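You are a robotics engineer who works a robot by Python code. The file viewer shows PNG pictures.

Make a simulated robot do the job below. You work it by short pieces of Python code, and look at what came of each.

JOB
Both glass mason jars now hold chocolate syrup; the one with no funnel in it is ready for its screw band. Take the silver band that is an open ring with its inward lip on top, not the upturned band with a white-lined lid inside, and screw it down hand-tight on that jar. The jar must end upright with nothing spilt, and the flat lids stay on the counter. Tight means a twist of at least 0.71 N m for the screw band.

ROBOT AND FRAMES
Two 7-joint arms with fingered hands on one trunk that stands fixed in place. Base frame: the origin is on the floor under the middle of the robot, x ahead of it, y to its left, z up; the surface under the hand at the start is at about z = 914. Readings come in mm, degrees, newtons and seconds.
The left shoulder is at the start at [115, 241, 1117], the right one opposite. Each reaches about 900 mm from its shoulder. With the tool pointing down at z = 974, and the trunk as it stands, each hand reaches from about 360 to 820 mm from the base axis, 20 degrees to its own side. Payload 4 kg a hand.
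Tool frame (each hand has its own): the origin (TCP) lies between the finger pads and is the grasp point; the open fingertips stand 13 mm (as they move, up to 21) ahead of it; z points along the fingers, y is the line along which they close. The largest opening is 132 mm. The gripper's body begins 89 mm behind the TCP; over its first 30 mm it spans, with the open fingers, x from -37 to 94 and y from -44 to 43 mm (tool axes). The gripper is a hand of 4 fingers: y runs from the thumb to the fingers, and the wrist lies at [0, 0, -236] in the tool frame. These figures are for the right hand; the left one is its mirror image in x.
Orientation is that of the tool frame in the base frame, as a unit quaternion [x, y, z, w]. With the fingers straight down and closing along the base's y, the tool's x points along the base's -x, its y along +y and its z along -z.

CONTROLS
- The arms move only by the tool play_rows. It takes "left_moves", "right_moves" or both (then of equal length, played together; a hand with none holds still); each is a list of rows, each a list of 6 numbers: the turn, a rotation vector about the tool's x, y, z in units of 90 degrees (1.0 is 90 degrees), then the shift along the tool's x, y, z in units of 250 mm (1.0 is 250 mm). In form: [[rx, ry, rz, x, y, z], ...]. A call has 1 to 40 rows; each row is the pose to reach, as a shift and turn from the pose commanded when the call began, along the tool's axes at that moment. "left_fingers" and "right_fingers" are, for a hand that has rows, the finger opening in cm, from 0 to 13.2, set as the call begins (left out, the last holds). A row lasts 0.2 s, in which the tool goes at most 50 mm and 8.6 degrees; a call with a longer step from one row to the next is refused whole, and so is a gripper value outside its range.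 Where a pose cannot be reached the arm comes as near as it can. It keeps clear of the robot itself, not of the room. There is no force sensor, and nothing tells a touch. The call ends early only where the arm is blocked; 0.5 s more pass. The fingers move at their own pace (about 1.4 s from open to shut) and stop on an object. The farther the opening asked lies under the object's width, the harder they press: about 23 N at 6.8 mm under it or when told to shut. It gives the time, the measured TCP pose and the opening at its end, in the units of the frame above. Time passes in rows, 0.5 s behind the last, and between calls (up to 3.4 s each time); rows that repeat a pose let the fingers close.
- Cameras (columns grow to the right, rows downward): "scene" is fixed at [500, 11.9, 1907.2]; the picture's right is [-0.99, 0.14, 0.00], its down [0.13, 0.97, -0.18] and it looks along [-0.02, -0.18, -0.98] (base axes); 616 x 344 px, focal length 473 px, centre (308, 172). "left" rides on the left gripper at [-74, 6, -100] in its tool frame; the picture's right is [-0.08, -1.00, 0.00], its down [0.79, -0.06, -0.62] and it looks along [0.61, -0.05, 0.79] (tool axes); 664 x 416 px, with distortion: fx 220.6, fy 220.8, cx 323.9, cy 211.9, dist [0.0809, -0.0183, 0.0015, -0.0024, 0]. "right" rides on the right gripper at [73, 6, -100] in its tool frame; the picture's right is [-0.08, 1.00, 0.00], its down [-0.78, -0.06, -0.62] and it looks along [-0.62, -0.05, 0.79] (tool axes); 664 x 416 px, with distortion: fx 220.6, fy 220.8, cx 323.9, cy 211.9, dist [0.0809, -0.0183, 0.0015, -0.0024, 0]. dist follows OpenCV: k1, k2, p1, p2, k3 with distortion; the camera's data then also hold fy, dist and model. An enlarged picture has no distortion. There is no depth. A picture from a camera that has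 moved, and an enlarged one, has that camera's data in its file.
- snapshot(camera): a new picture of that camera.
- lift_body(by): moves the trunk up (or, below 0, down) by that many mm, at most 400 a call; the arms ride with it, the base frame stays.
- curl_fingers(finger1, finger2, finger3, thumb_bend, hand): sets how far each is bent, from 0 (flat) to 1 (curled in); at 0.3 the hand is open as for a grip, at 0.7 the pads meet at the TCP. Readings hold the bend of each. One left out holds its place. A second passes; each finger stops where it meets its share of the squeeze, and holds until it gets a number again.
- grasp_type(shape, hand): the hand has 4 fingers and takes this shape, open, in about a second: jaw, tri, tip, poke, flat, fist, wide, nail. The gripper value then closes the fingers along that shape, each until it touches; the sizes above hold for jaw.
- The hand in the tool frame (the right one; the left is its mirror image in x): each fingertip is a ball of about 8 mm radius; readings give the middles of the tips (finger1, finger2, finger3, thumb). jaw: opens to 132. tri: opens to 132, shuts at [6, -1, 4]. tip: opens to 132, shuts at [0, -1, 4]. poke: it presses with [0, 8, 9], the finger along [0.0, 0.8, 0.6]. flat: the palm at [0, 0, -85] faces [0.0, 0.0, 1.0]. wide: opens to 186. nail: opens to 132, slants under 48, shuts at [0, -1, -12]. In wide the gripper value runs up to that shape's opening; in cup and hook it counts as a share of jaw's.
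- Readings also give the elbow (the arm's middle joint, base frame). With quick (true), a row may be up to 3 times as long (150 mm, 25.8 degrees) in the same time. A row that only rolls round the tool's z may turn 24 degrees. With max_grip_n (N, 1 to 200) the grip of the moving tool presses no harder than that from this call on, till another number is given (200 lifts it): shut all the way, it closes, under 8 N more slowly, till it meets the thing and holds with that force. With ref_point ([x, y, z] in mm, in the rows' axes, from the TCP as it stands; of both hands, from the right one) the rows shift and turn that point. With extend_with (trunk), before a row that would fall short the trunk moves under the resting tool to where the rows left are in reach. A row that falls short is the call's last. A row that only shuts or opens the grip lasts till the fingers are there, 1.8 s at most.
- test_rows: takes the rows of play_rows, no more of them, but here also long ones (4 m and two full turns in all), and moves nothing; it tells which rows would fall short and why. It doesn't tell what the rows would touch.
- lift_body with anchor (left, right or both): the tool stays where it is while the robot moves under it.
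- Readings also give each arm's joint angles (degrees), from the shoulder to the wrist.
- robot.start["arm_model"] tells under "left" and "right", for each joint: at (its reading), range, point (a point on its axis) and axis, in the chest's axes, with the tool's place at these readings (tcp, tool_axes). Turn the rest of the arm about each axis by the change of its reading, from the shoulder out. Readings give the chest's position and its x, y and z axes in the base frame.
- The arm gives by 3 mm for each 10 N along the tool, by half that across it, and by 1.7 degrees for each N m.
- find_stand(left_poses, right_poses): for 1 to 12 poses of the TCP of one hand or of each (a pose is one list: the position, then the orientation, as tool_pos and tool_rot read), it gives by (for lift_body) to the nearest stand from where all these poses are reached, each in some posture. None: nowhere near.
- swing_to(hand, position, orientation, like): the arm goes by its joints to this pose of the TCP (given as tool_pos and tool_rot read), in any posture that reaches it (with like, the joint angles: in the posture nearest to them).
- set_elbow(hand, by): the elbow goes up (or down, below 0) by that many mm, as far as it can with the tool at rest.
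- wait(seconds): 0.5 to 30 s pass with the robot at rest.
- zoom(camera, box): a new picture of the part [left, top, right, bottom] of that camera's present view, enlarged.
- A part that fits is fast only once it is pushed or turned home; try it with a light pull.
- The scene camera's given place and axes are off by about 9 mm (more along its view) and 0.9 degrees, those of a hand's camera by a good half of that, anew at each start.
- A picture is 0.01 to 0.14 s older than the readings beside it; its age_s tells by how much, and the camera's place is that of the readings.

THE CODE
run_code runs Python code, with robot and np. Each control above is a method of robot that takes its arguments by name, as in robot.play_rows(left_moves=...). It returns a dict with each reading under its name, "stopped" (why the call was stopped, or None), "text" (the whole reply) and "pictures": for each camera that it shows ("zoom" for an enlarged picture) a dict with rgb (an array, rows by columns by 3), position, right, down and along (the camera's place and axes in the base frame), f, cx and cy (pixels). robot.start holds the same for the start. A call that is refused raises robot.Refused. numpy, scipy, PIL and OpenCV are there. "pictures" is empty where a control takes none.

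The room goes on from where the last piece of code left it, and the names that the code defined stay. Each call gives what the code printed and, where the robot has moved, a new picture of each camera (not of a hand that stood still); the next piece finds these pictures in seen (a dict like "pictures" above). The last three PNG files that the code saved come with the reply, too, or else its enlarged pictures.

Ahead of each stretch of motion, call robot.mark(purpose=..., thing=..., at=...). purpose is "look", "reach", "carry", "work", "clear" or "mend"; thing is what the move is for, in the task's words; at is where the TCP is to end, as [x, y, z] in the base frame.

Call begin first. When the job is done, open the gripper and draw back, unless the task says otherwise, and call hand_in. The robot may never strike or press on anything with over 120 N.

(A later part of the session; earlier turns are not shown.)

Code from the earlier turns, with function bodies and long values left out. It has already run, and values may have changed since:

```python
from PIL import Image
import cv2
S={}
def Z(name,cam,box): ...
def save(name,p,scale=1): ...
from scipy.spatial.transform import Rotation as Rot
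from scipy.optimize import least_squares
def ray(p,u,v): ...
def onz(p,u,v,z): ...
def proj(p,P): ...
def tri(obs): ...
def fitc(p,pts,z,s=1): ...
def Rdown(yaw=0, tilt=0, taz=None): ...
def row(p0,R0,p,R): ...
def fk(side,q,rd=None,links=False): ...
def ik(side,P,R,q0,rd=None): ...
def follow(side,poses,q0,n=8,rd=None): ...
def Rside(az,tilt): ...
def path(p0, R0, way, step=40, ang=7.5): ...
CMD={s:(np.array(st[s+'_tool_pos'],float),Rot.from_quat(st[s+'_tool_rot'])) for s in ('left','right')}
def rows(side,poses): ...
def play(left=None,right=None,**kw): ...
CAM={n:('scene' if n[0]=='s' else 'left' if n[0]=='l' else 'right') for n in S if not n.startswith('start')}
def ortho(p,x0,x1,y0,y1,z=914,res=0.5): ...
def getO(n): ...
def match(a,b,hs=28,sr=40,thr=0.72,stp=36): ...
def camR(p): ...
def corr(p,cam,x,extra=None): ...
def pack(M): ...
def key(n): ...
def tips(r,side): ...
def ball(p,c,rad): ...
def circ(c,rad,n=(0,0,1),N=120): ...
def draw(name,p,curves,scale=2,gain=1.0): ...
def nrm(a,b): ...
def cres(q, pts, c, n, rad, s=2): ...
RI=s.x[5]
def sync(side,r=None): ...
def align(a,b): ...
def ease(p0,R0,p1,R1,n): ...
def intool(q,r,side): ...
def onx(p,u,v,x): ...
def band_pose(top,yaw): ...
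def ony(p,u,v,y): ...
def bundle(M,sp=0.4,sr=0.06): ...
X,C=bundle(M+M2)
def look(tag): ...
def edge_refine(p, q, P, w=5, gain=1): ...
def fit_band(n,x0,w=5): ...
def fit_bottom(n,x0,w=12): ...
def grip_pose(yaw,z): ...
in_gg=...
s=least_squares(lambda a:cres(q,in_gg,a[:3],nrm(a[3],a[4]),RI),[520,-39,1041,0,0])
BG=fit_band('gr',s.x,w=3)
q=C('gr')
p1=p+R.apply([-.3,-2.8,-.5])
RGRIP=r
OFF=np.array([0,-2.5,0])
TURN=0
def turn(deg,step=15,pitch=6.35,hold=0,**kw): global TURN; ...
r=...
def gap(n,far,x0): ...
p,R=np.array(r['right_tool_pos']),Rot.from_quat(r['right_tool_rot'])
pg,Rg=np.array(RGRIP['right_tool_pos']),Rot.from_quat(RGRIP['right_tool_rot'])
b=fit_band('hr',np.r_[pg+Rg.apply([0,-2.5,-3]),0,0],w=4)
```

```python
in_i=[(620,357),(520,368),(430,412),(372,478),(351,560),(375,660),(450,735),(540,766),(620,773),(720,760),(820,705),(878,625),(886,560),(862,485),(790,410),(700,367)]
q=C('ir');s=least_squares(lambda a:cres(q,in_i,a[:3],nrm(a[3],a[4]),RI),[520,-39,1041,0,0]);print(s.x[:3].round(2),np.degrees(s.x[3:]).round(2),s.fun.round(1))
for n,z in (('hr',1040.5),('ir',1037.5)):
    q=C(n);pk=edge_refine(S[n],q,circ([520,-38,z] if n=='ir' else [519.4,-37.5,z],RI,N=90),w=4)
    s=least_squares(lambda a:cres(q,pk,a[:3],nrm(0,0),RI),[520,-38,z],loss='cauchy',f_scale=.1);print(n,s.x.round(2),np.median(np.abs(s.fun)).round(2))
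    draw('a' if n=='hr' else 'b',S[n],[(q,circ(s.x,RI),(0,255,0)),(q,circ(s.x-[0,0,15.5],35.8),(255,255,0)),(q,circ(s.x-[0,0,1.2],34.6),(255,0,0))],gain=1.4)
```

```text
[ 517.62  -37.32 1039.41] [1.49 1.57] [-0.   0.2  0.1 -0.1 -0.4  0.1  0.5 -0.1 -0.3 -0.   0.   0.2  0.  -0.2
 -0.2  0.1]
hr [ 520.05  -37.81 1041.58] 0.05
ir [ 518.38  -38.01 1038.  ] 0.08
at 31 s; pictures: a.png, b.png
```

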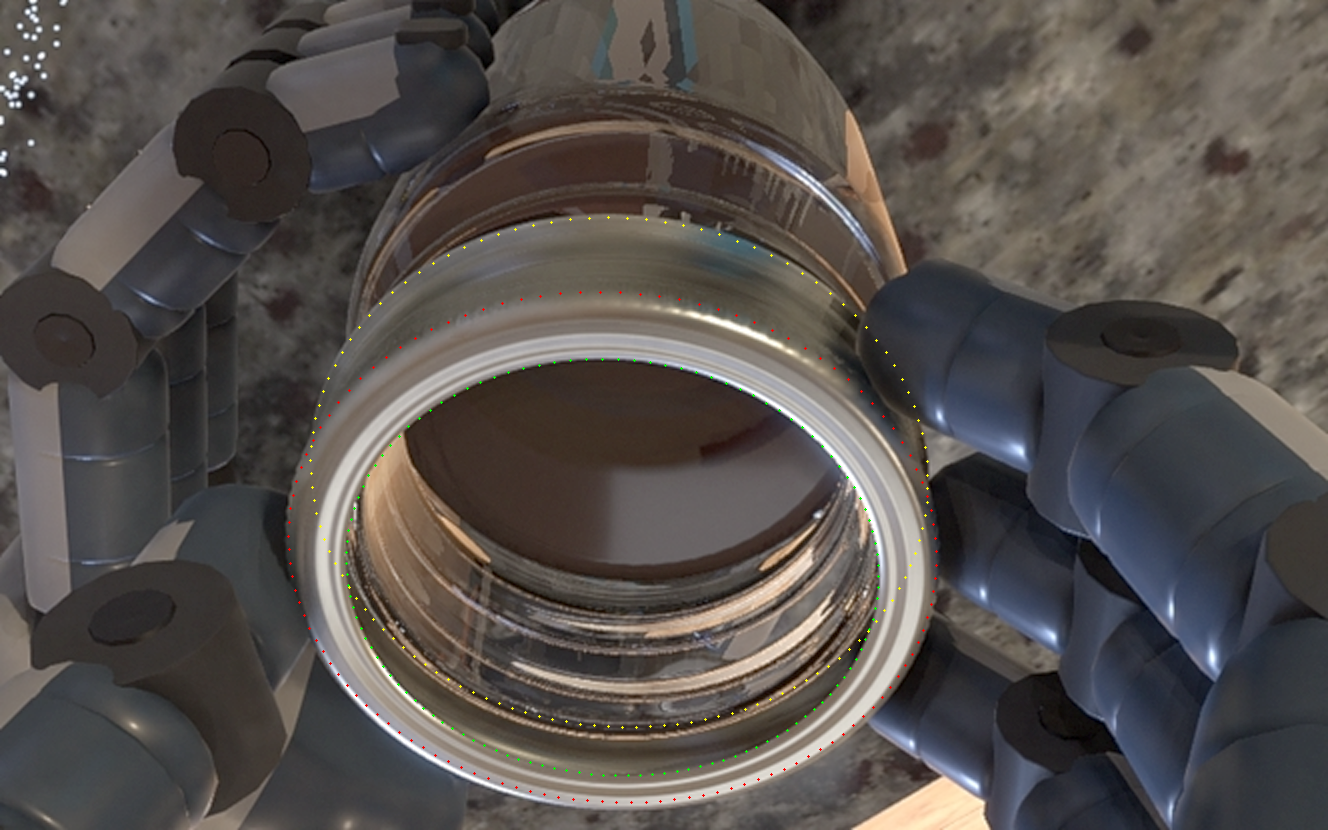

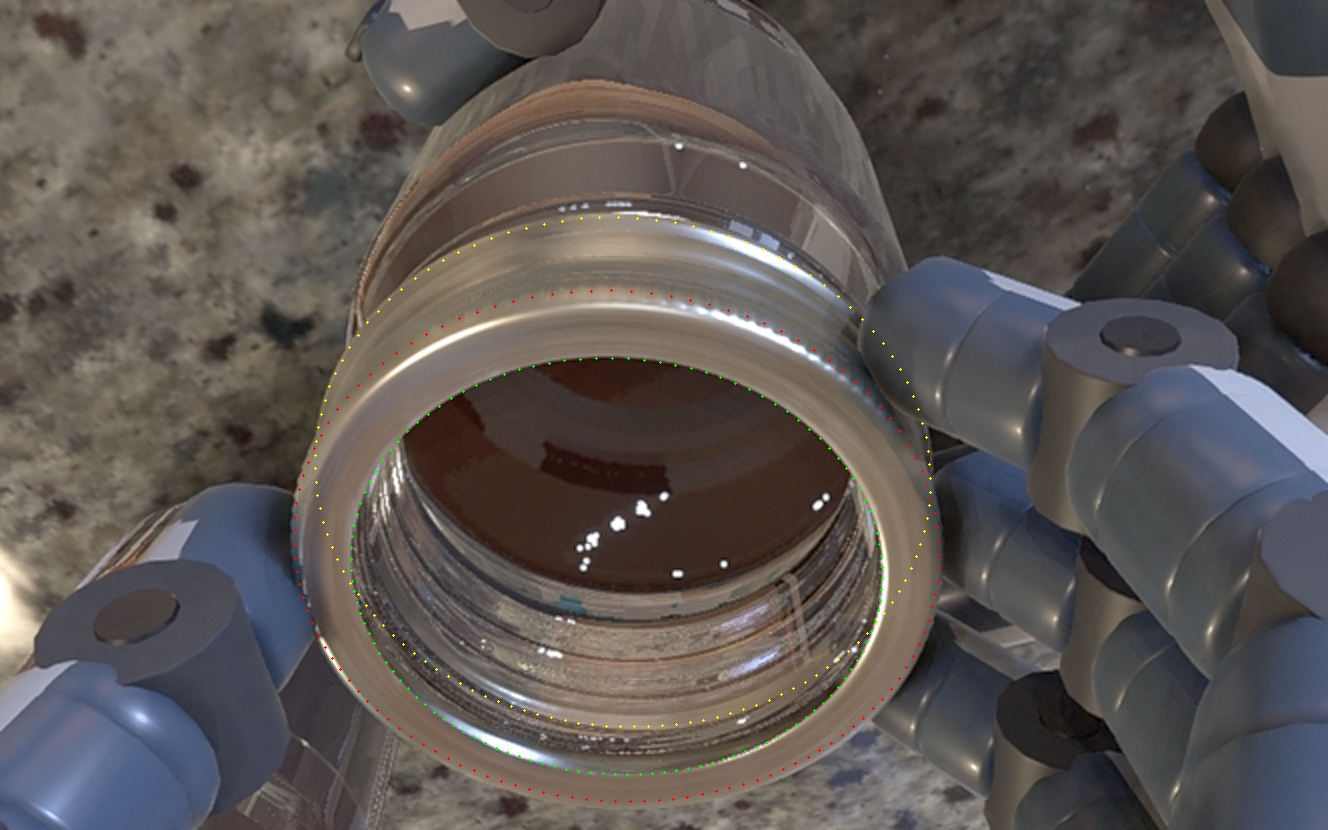

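```python
def yaw_of(r,side):
    R=Rot.from_quat(r[side+'_tool_rot']);v=R.apply([0,1,0]);return np.degrees(np.arctan2(v[1],v[0]))
S['l_ref']=robot.zoom(camera='left',box=[470,0,664,200])['pictures']['zoom']
def left_shift():
    p=robot.zoom(camera='left',box=[470,0,664,200])['pictures']['zoom']
    g=lambda a:cv2.cvtColor(a['rgb'],cv2.COLOR_RGB2GRAY).astype(np.float32)
    return p
LY0=yaw_of(r,'left')
r=turn(105)
print('left yaw change',yaw_of(r,'left')-LY0)
look('j')
```

```text
right err [1.7 0.9 0.7] [-0.09 -0.26 -0.32]
time_s: 32.6
left_tool_pos: [523.0, -39.3, 967.9]
left_tool_rot: [0.522, 0.54, -0.458, 0.475]
left_opening: 70.0
left_shape: jaw
left_bend: [0.5, 0.5, 0.5, 0.48]
left_fingertips: [[-23.2, 41.3, 5.3], [-0.9, 40.8, 4.7], [22.3, 42.1, 5.5], [0.1, -47.9, 3.1]]
left_joint angles: [80.7, 46.0, 96.6, 110.5, -28.1, -23.9, 7.5]
left_elbow: [350.0, 468.6, 1027.4]
right_tool_pos: [523.6, -40.9, 1033.5]
right_tool_rot: [0.907, 0.421, 0.001, 0.001]
right_opening: 60.0
right_shape: jaw
right_bend: [0.57, 0.53, 0.57, 0.48]
right_fingertips: [[23.6, 29.9, 4.1], [0.1, 37.5, 5.1], [-23.4, 30.0, 5.6], [-0.4, -46.8, 3.6]]
right_joint angles: [162.3, 1.3, 36.8, 97.4, -22.3, -59.3, 84.1]
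right_elbow: [308.9, -231.4, 1406.4]
right joints allow a turn about the tool's z of: [100.0, -290.0]
trunk travel left (down, up): [-142.0, 209.0]
chest position: [89.0, -0.8, 1130.9]
chest axes: [[0.9729, 0.0001, -0.2312], [0.0, 1.0, 0.0002], [0.2312, -0.0002, 0.9729]]
left yaw change 0.007707652694288303
at 33 s; pictures: scene, right, a.png, b.png, c.png
```

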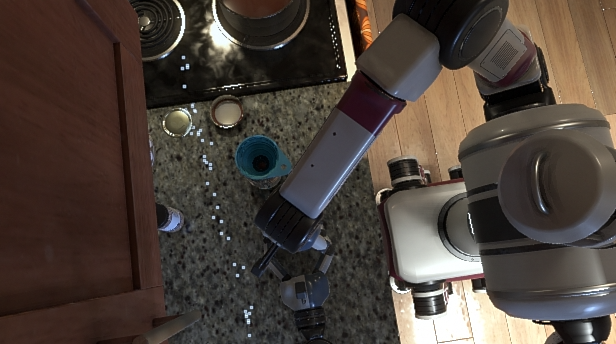

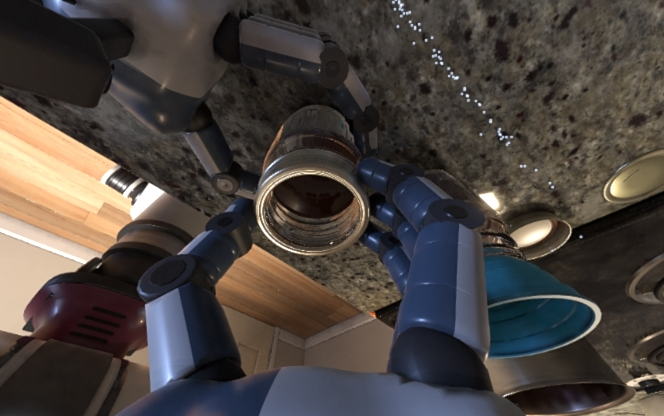

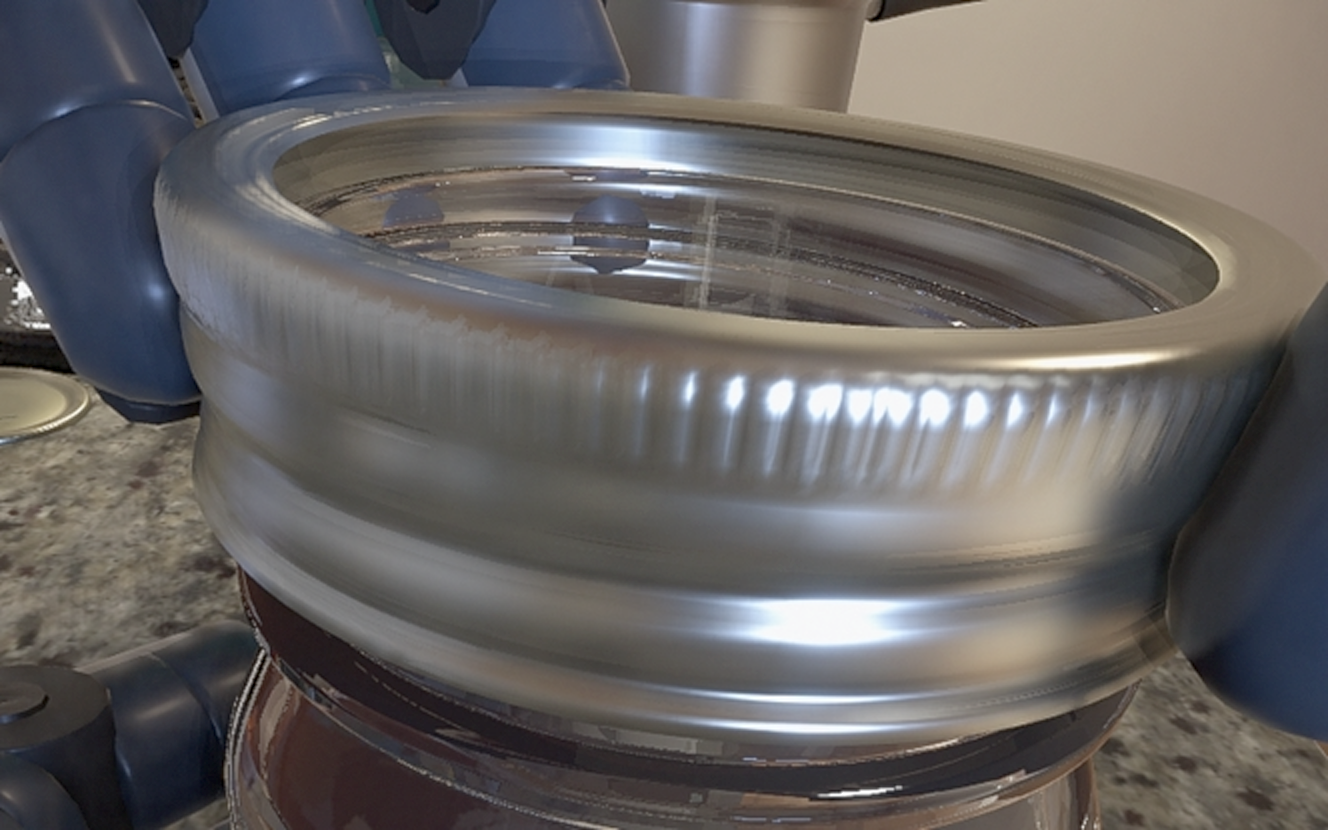

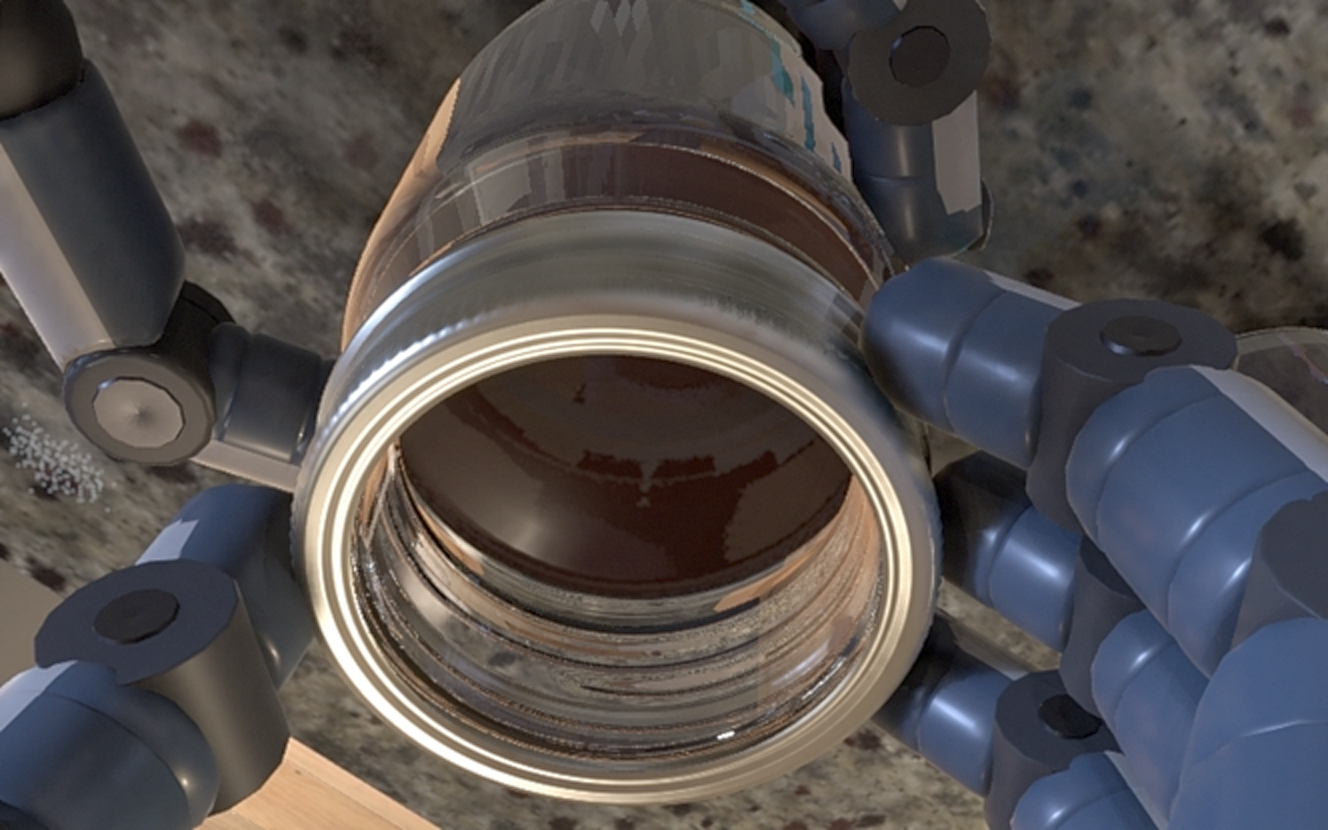

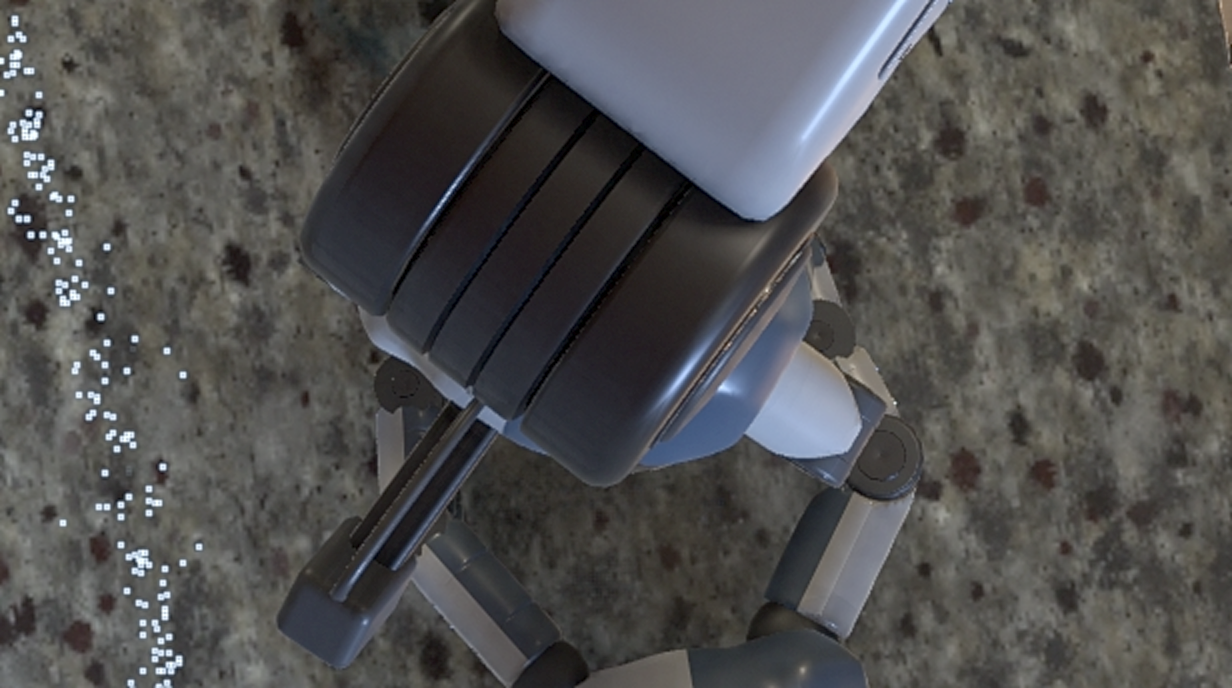

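```python
def left_band(n,pts):
    q=C(n);s=least_squares(lambda a:cres(q,pts,a[:3],nrm(0,0),RI),[520,-39,1038]);print(n,s.x.round(2),np.abs(s.fun).max().round(2));return s.x
left_band('gl',[(257,75),(300,45),(420,29),(600,32),(800,53),(1000,88),(1170,132),(1255,180),(1200,203),(1050,203),(800,188),(550,157),(350,115)])
left_band('jl',[(273,178),(310,138),(420,117),(600,113),(800,133),(1000,173),(1150,220),(1220,275),(1160,315),(1000,329),(800,322),(550,288),(350,233)])
r=turn(60,step=12)
print('left yaw change',yaw_of(r,'left')-LY0)
look('k')
```

```text
gl [ 519.88  -37.53 1041.62] 0.46
jl [ 518.54  -38.59 1036.81] 0.39
right err [0.4 4.  1.2] [ 0.08 -0.12  0.93]
time_s: 34.1
left_tool_pos: [521.9, -39.8, 967.8]
left_tool_rot: [0.529, 0.534, -0.462, 0.471]
left_opening: 67.6
left_shape: jaw
left_bend: [0.51, 0.5, 0.5, 0.5]
left_fingertips: [[-22.9, 38.7, 4.4], [-0.3, 39.6, 4.7], [22.3, 42.1, 5.5], [0.7, -45.9, 3.5]]
left_joint angles: [80.5, 45.3, 96.9, 109.5, -27.9, -25.5, 6.9]
left_elbow: [353.6, 462.4, 1026.8]
right_tool_pos: [519.9, -38.7, 1033.0]
right_tool_rot: [0.997, -0.078, 0.0, -0.001]
right_opening: 59.6
right_shape: jaw
right_bend: [0.58, 0.53, 0.57, 0.48]
right_fingertips: [[23.0, 28.3, 4.6], [-0.1, 35.8, 5.5], [-22.1, 30.3, 5.2], [-0.4, -46.8, 3.6]]
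right_joint angles: [167.4, -6.8, 27.9, 97.9, -7.4, -56.3, 131.1]
right_elbow: [279.3, -186.9, 1420.4]
right joints allow a turn about the tool's z of: [40.0, -350.0]
trunk travel left (down, up): [-142.0, 209.0]
chest position: [90.3, 0.2, 1130.5]
chest axes: [[0.9735, 0.0, -0.2288], [0.0, 1.0, 0.0], [0.2288, 0.0, 0.9735]]
left yaw change -1.2123423229897359
at 34 s; pictures: scene, right, a.png, b.png, c.png
```

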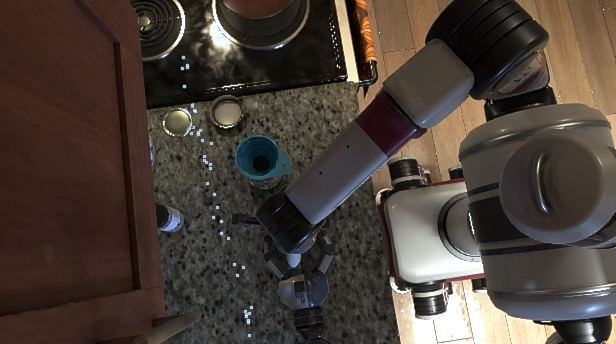

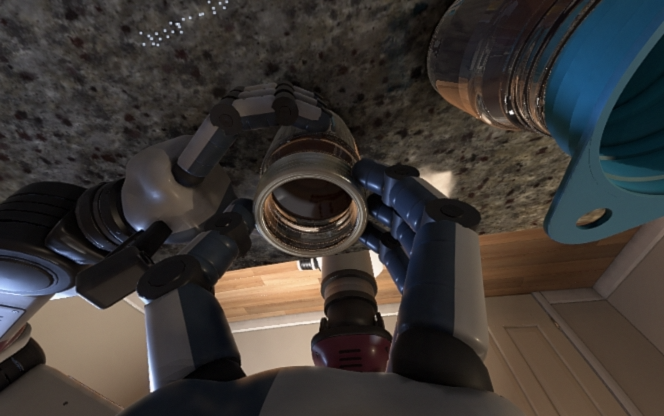

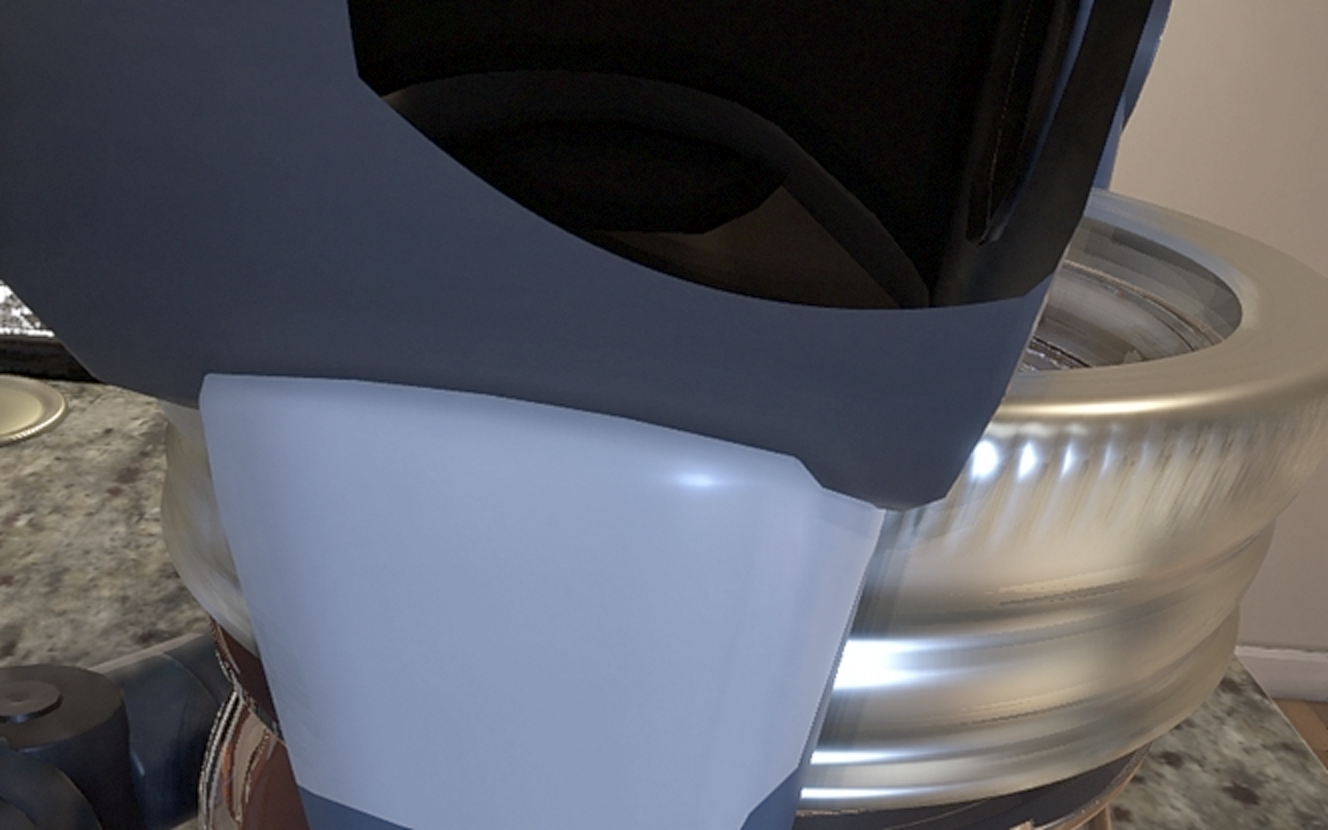

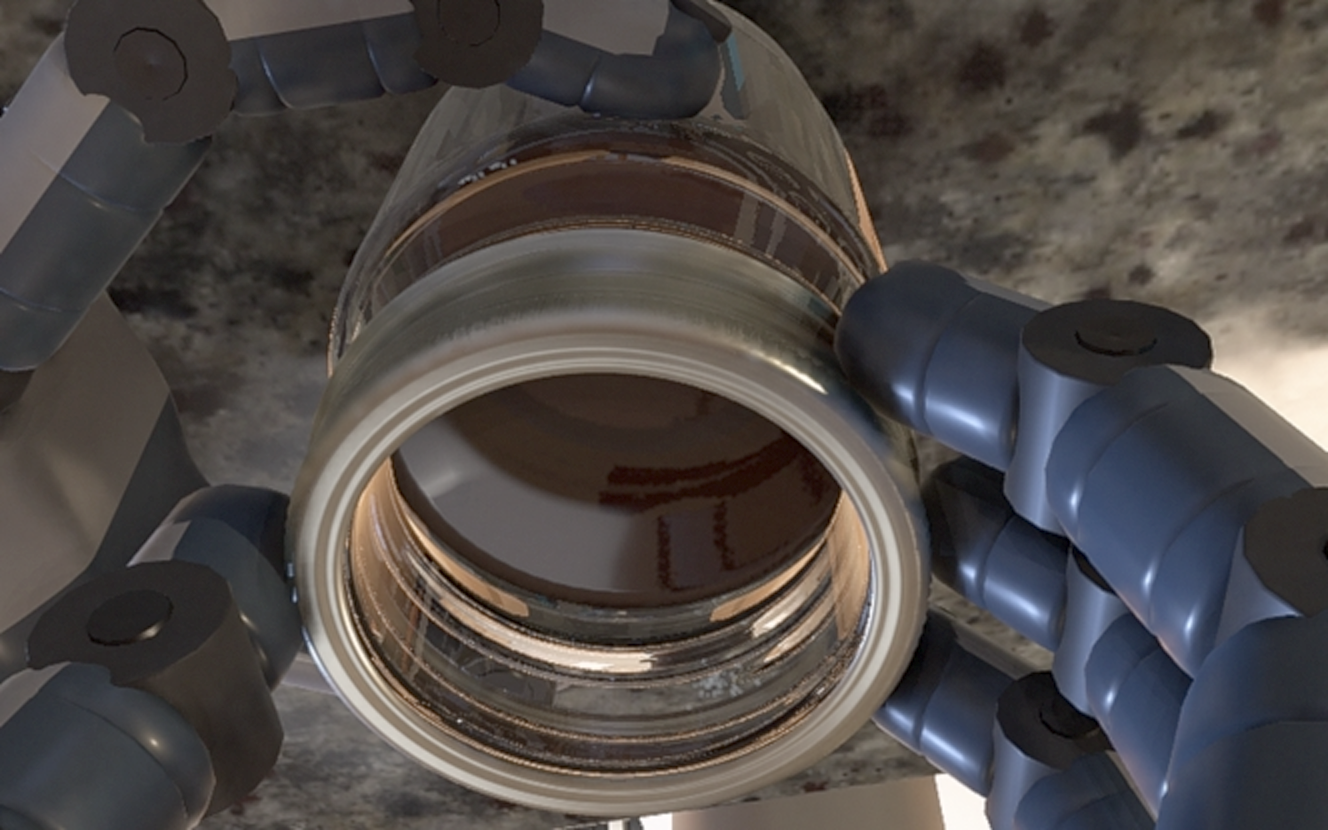

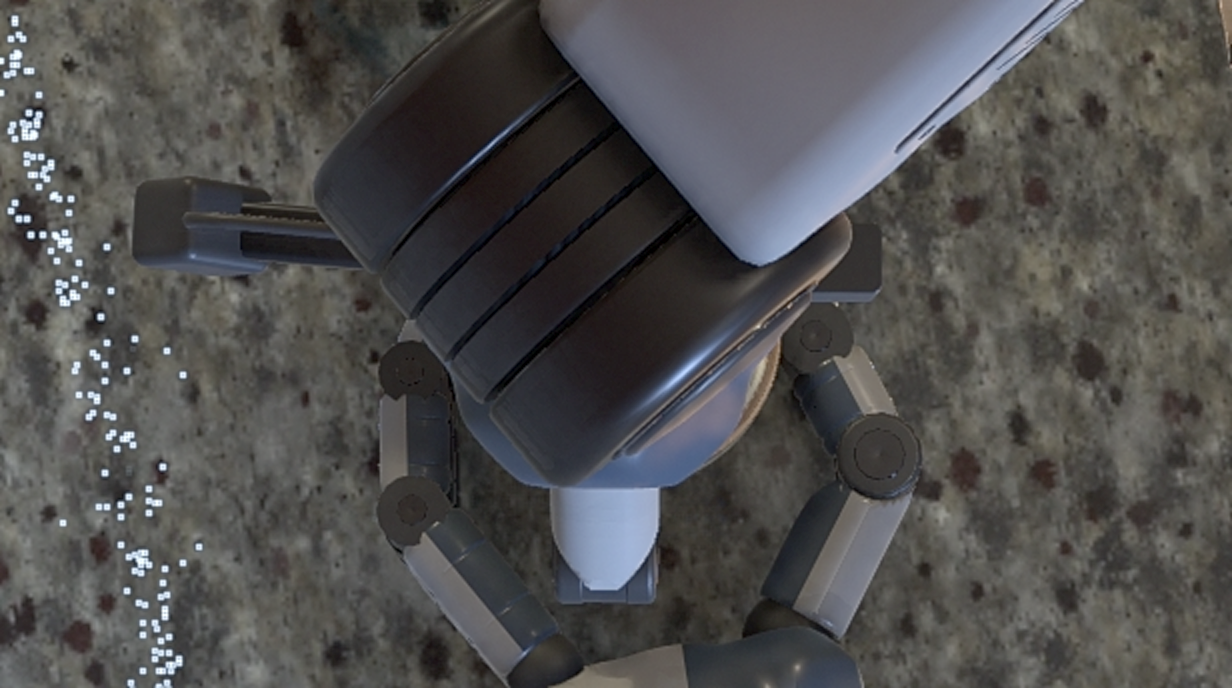

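```python
Z('kl2','left',[180,100,470,416]);CAM['kl2']='left'
RK=r
r=turn(12,step=4,pitch=3)
print('left yaw change',yaw_of(r,'left')-LY0)
look('m');Z('ml2','left',[180,100,470,416]);CAM['ml2']='left'
im=np.hstack([S['kl2']['rgb'][:,100:564],S['ml2']['rgb'][:,100:564]]);im=(255*(im/255.)**(1/1.7)).astype(np.uint8)
Image.fromarray(cv2.resize(im,None,fx=1.6,fy=1.6,interpolation=cv2.INTER_CUBIC)).save('c.png')
```

```text
right err [0.6 4.4 1.2] [-0.15 -0.09  1.26]
time_s: 35.1
left_tool_pos: [521.6, -39.6, 967.8]
left_tool_rot: [0.531, 0.532, -0.463, 0.47]
left_opening: 67.5
left_shape: jaw
left_bend: [0.51, 0.5, 0.5, 0.5]
left_fingertips: [[-22.9, 38.7, 4.4], [-0.3, 39.6, 4.7], [22.3, 42.1, 5.5], [0.7, -45.9, 3.5]]
left_joint angles: [80.4, 45.2, 97.0, 109.1, -27.7, -26.2, 6.7]
left_elbow: [355.0, 462.3, 1026.5]
right_tool_pos: [519.6, -38.2, 1032.9]
right_tool_rot: [0.984, -0.179, 0.0, 0.001]
right_opening: 59.6
right_shape: jaw
right_bend: [0.59, 0.53, 0.56, 0.48]
right_fingertips: [[23.6, 25.7, 4.8], [-0.1, 35.8, 5.5], [-22.1, 30.3, 5.2], [-0.4, -46.8, 3.6]]
right_joint angles: [168.7, -9.6, 25.4, 97.8, -3.0, -56.2, 139.2]
right_elbow: [272.0, -172.2, 1420.0]
right joints allow a turn about the tool's z of: [30.0, -360.0]
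trunk travel left (down, up): [-142.0, 209.0]
chest position: [90.0, 0.4, 1130.5]
chest axes: [[0.9735, -0.0001, -0.2286], [0.0, 1.0, -0.0002], [0.2286, 0.0002, 0.9735]]
left yaw change -1.5627875486643368
at 35 s; pictures: scene, right, a.png, b.png, c.png
```

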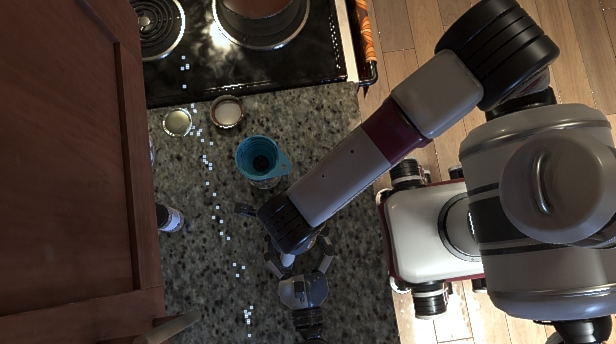

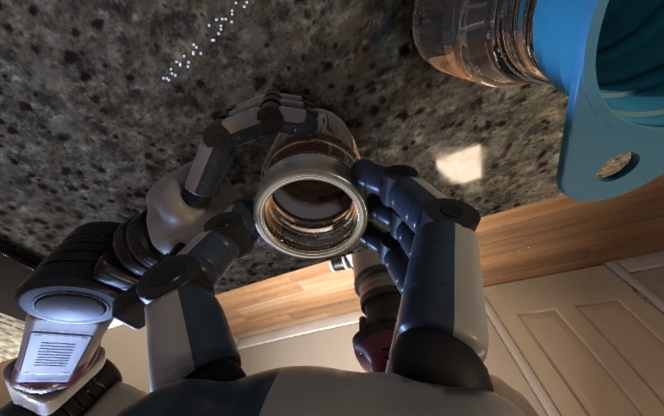

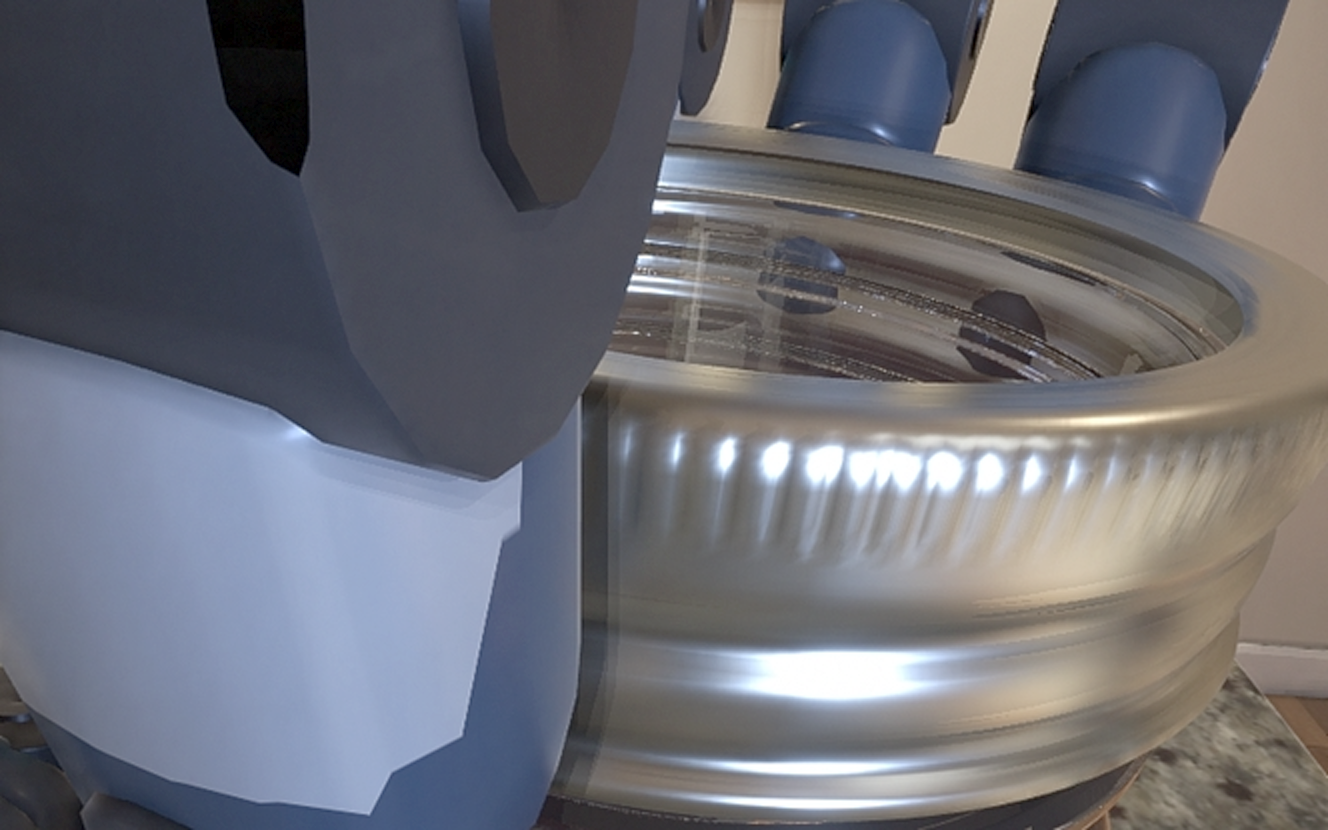

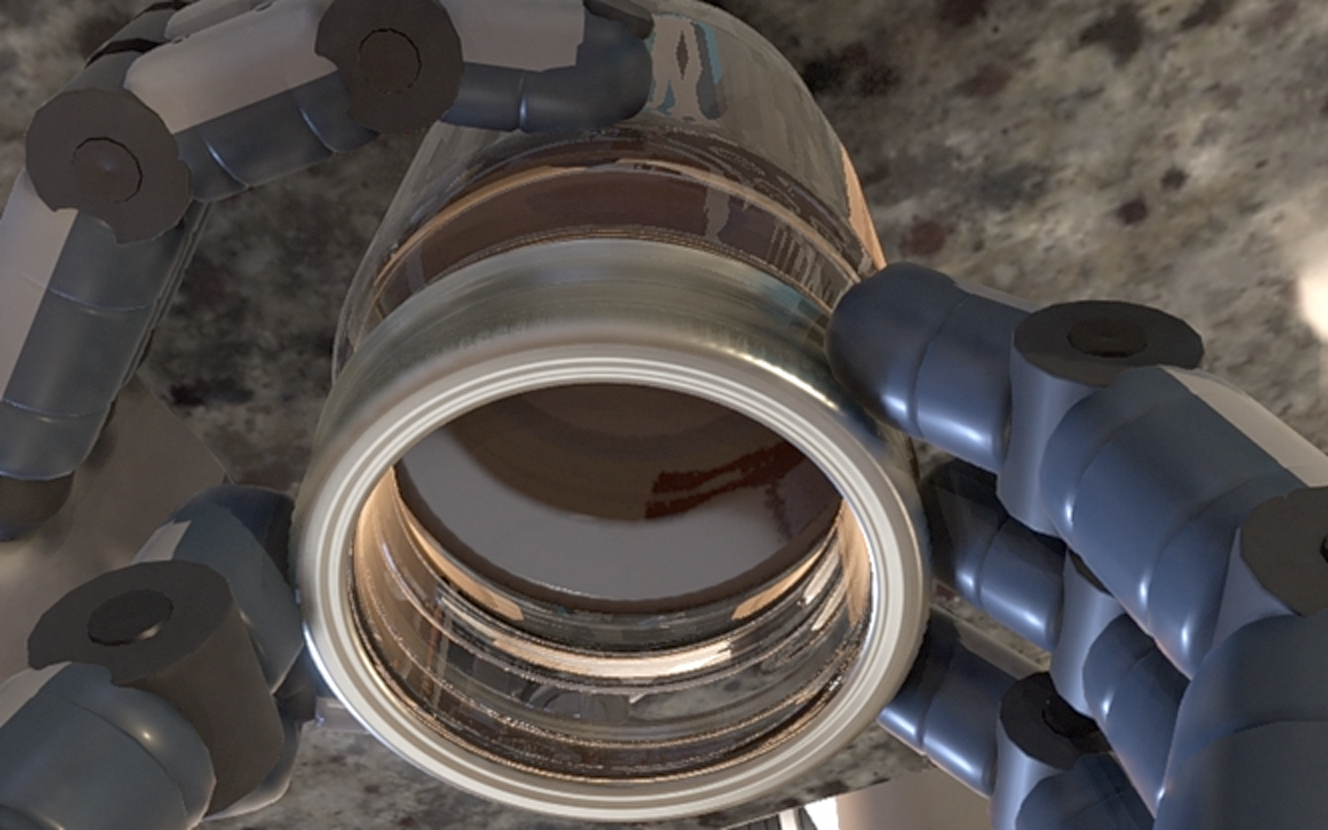

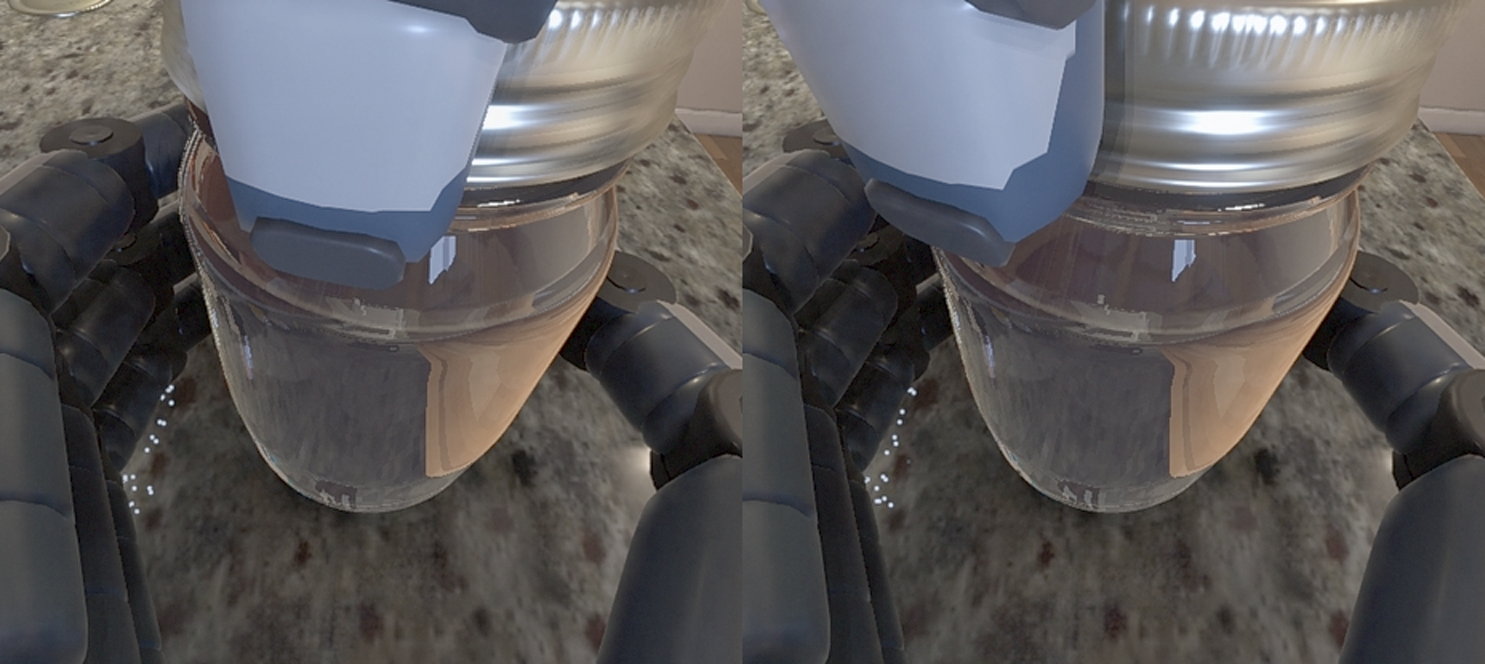

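```python
bj=left_band('jl',[(273,178),(310,138),(420,117),(600,113),(800,133),(1000,173),(1150,220),(1220,275),(1160,315),(1000,329),(800,322),(550,288),(350,233)])
bm=left_band('ml',[(680,143),(800,157),(950,185),(1100,228),(1200,275),(1243,322),(1200,360),(1100,379),(950,383),(800,377),(620,355)])
for n,b,pts in (('jl',bj,[(380,180),(470,168),(570,167),(720,177),(880,201),(1030,240),(1130,282)]),('ml',bm,[(670,188),(800,203),(950,233),(1080,277),(1170,320)])):
    s=least_squares(lambda a:cres(C(n),pts,np.r_[b[:2],a[0]],nrm(0,0),30.5),[1033]);print(n,'gap',(b[2]-s.x[0]).round(2),s.fun.round(1))
a=S['l_ref'];b=robot.zoom(camera='left',box=[470,0,664,200])['pictures']['zoom']
g=lambda p:cv2.GaussianBlur(cv2.cvtColor(p['rgb'],cv2.COLOR_RGB2GRAY),(0,0),1)
for box in [(300,300,420,400),(380,320,480,400)]:
    x0,y0,x1,y1=box;c=cv2.matchTemplate(g(b),g(a)[y0:y1,x0:x1],cv2.TM_CCOEFF_NORMED);k,l=np.unravel_index(c.argmax(),c.shape)
    u,v=(x0+x1)/2,(y0+y1)/2;d0=ray(a,u,v);d1=ray(a,u+l-x0,v+k-y0)
    print(c.max().round(2),l-x0,k-y0,np.degrees(np.arctan2(d1[1],d1[0])-np.arctan2(d0[1],d0[0])).round(2))
Image.fromarray(np.hstack([a['rgb'],b['rgb']])).save('a.png')
save('b',Z('ms2','scene',[140,90,400,330]),2)
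```

```text
jl [ 518.54  -38.59 1036.81] 0.39
ml [ 515.09  -39.33 1034.9 ] 0.29
jl gap 4.13 [ 0.1  0.2  0.1  0.  -0.  -0.1 -0.3]
ml gap 3.64 [ 0.5  0.3  0.  -0.3 -0.4]
0.99 -12 -7 1.18
0.99 -17 -9 1.44
at 35 s; pictures: a.png, b.png
```

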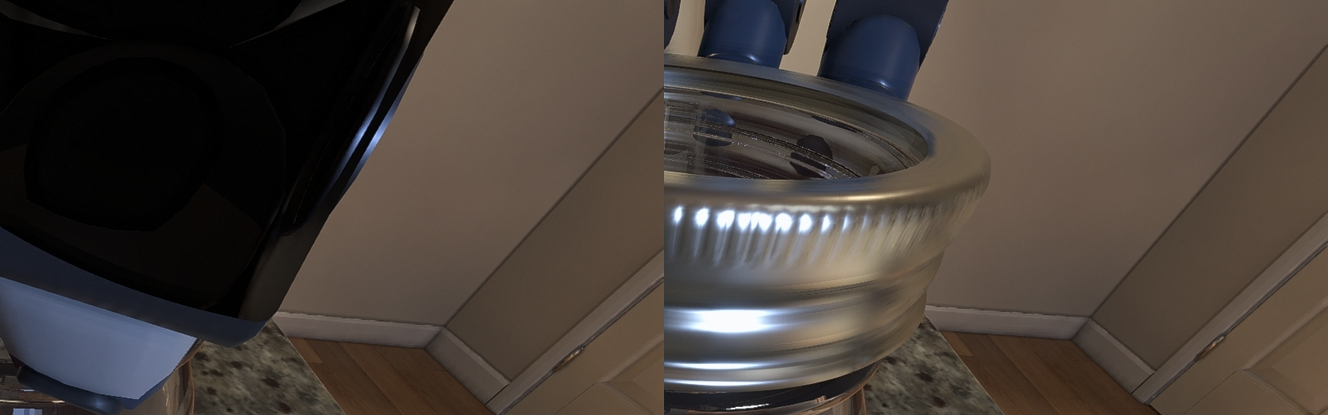

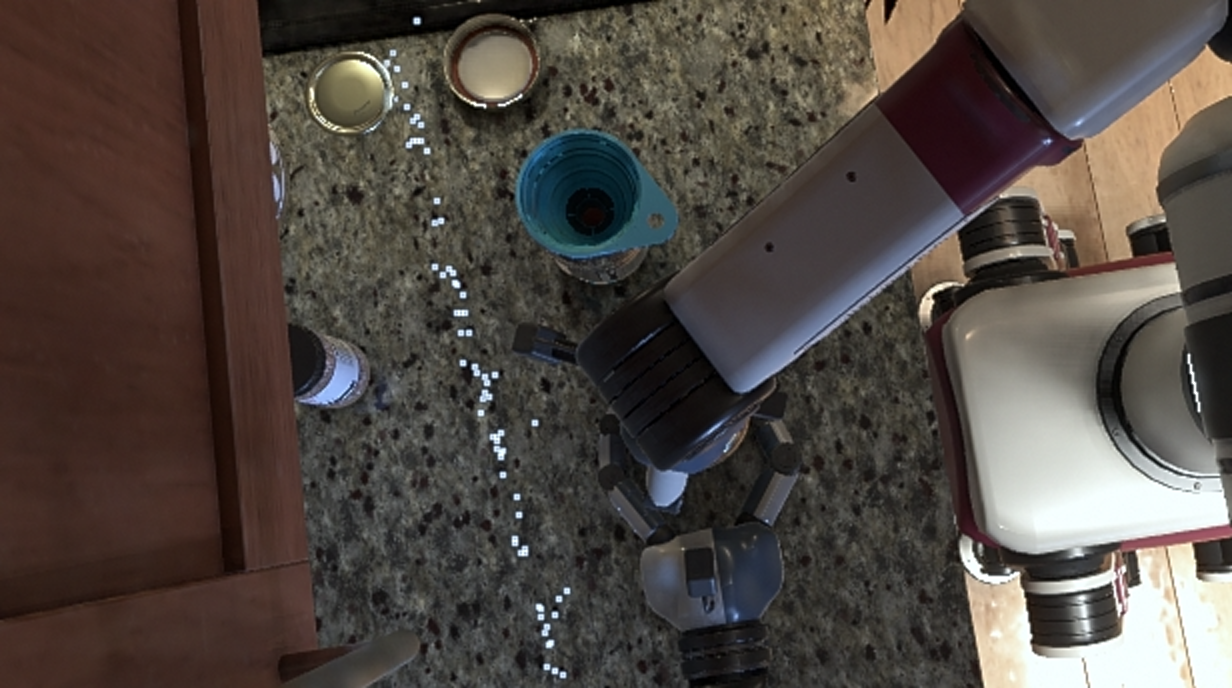

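```python
r=turn(14,step=4,pitch=0)
print('left yaw change',yaw_of(r,'left')-LY0)
look('n')
```

```text
right err [2.  5.7 1.3] [ 0.58 -0.43  0.71]
time_s: 36.5
left_tool_pos: [521.5, -43.7, 968.1]
left_tool_rot: [0.53, 0.534, -0.461, 0.47]
left_opening: 62.1
left_shape: jaw
left_bend: [0.52, 0.51, 0.51, 0.5]
left_fingertips: [[-22.8, 37.6, 5.6], [-0.5, 38.6, 5.0], [23.1, 40.1, 5.9], [-0.1, -41.1, 2.8]]
left_joint angles: [80.5, 44.8, 96.6, 109.1, -28.0, -25.5, 7.0]
left_elbow: [353.0, 461.0, 1028.6]
right_tool_pos: [520.5, -36.6, 1033.0]
right_tool_rot: [0.953, -0.302, 0.001, -0.006]
right_opening: 59.6
right_shape: jaw
right_bend: [0.59, 0.54, 0.57, 0.48]
right_fingertips: [[23.6, 25.7, 4.8], [-0.1, 35.1, 4.7], [-22.1, 30.3, 5.2], [-0.4, -48.2, 3.6]]
right_joint angles: [169.5, -11.1, 23.9, 98.2, 0.4, -55.3, 151.0]
right_elbow: [269.1, -163.3, 1421.5]
right joints allow a turn about the tool's z of: [20.0, -360.0]
trunk travel left (down, up): [-142.0, 209.0]
chest position: [88.3, 0.1, 1132.0]
chest axes: [[0.974, 0.0001, -0.2266], [0.0, 1.0, 0.0002], [0.2266, -0.0002, 0.974]]
left yaw change -1.273451897682456
at 36 s; pictures: scene, right, left, a.png, b.png, c.png
```

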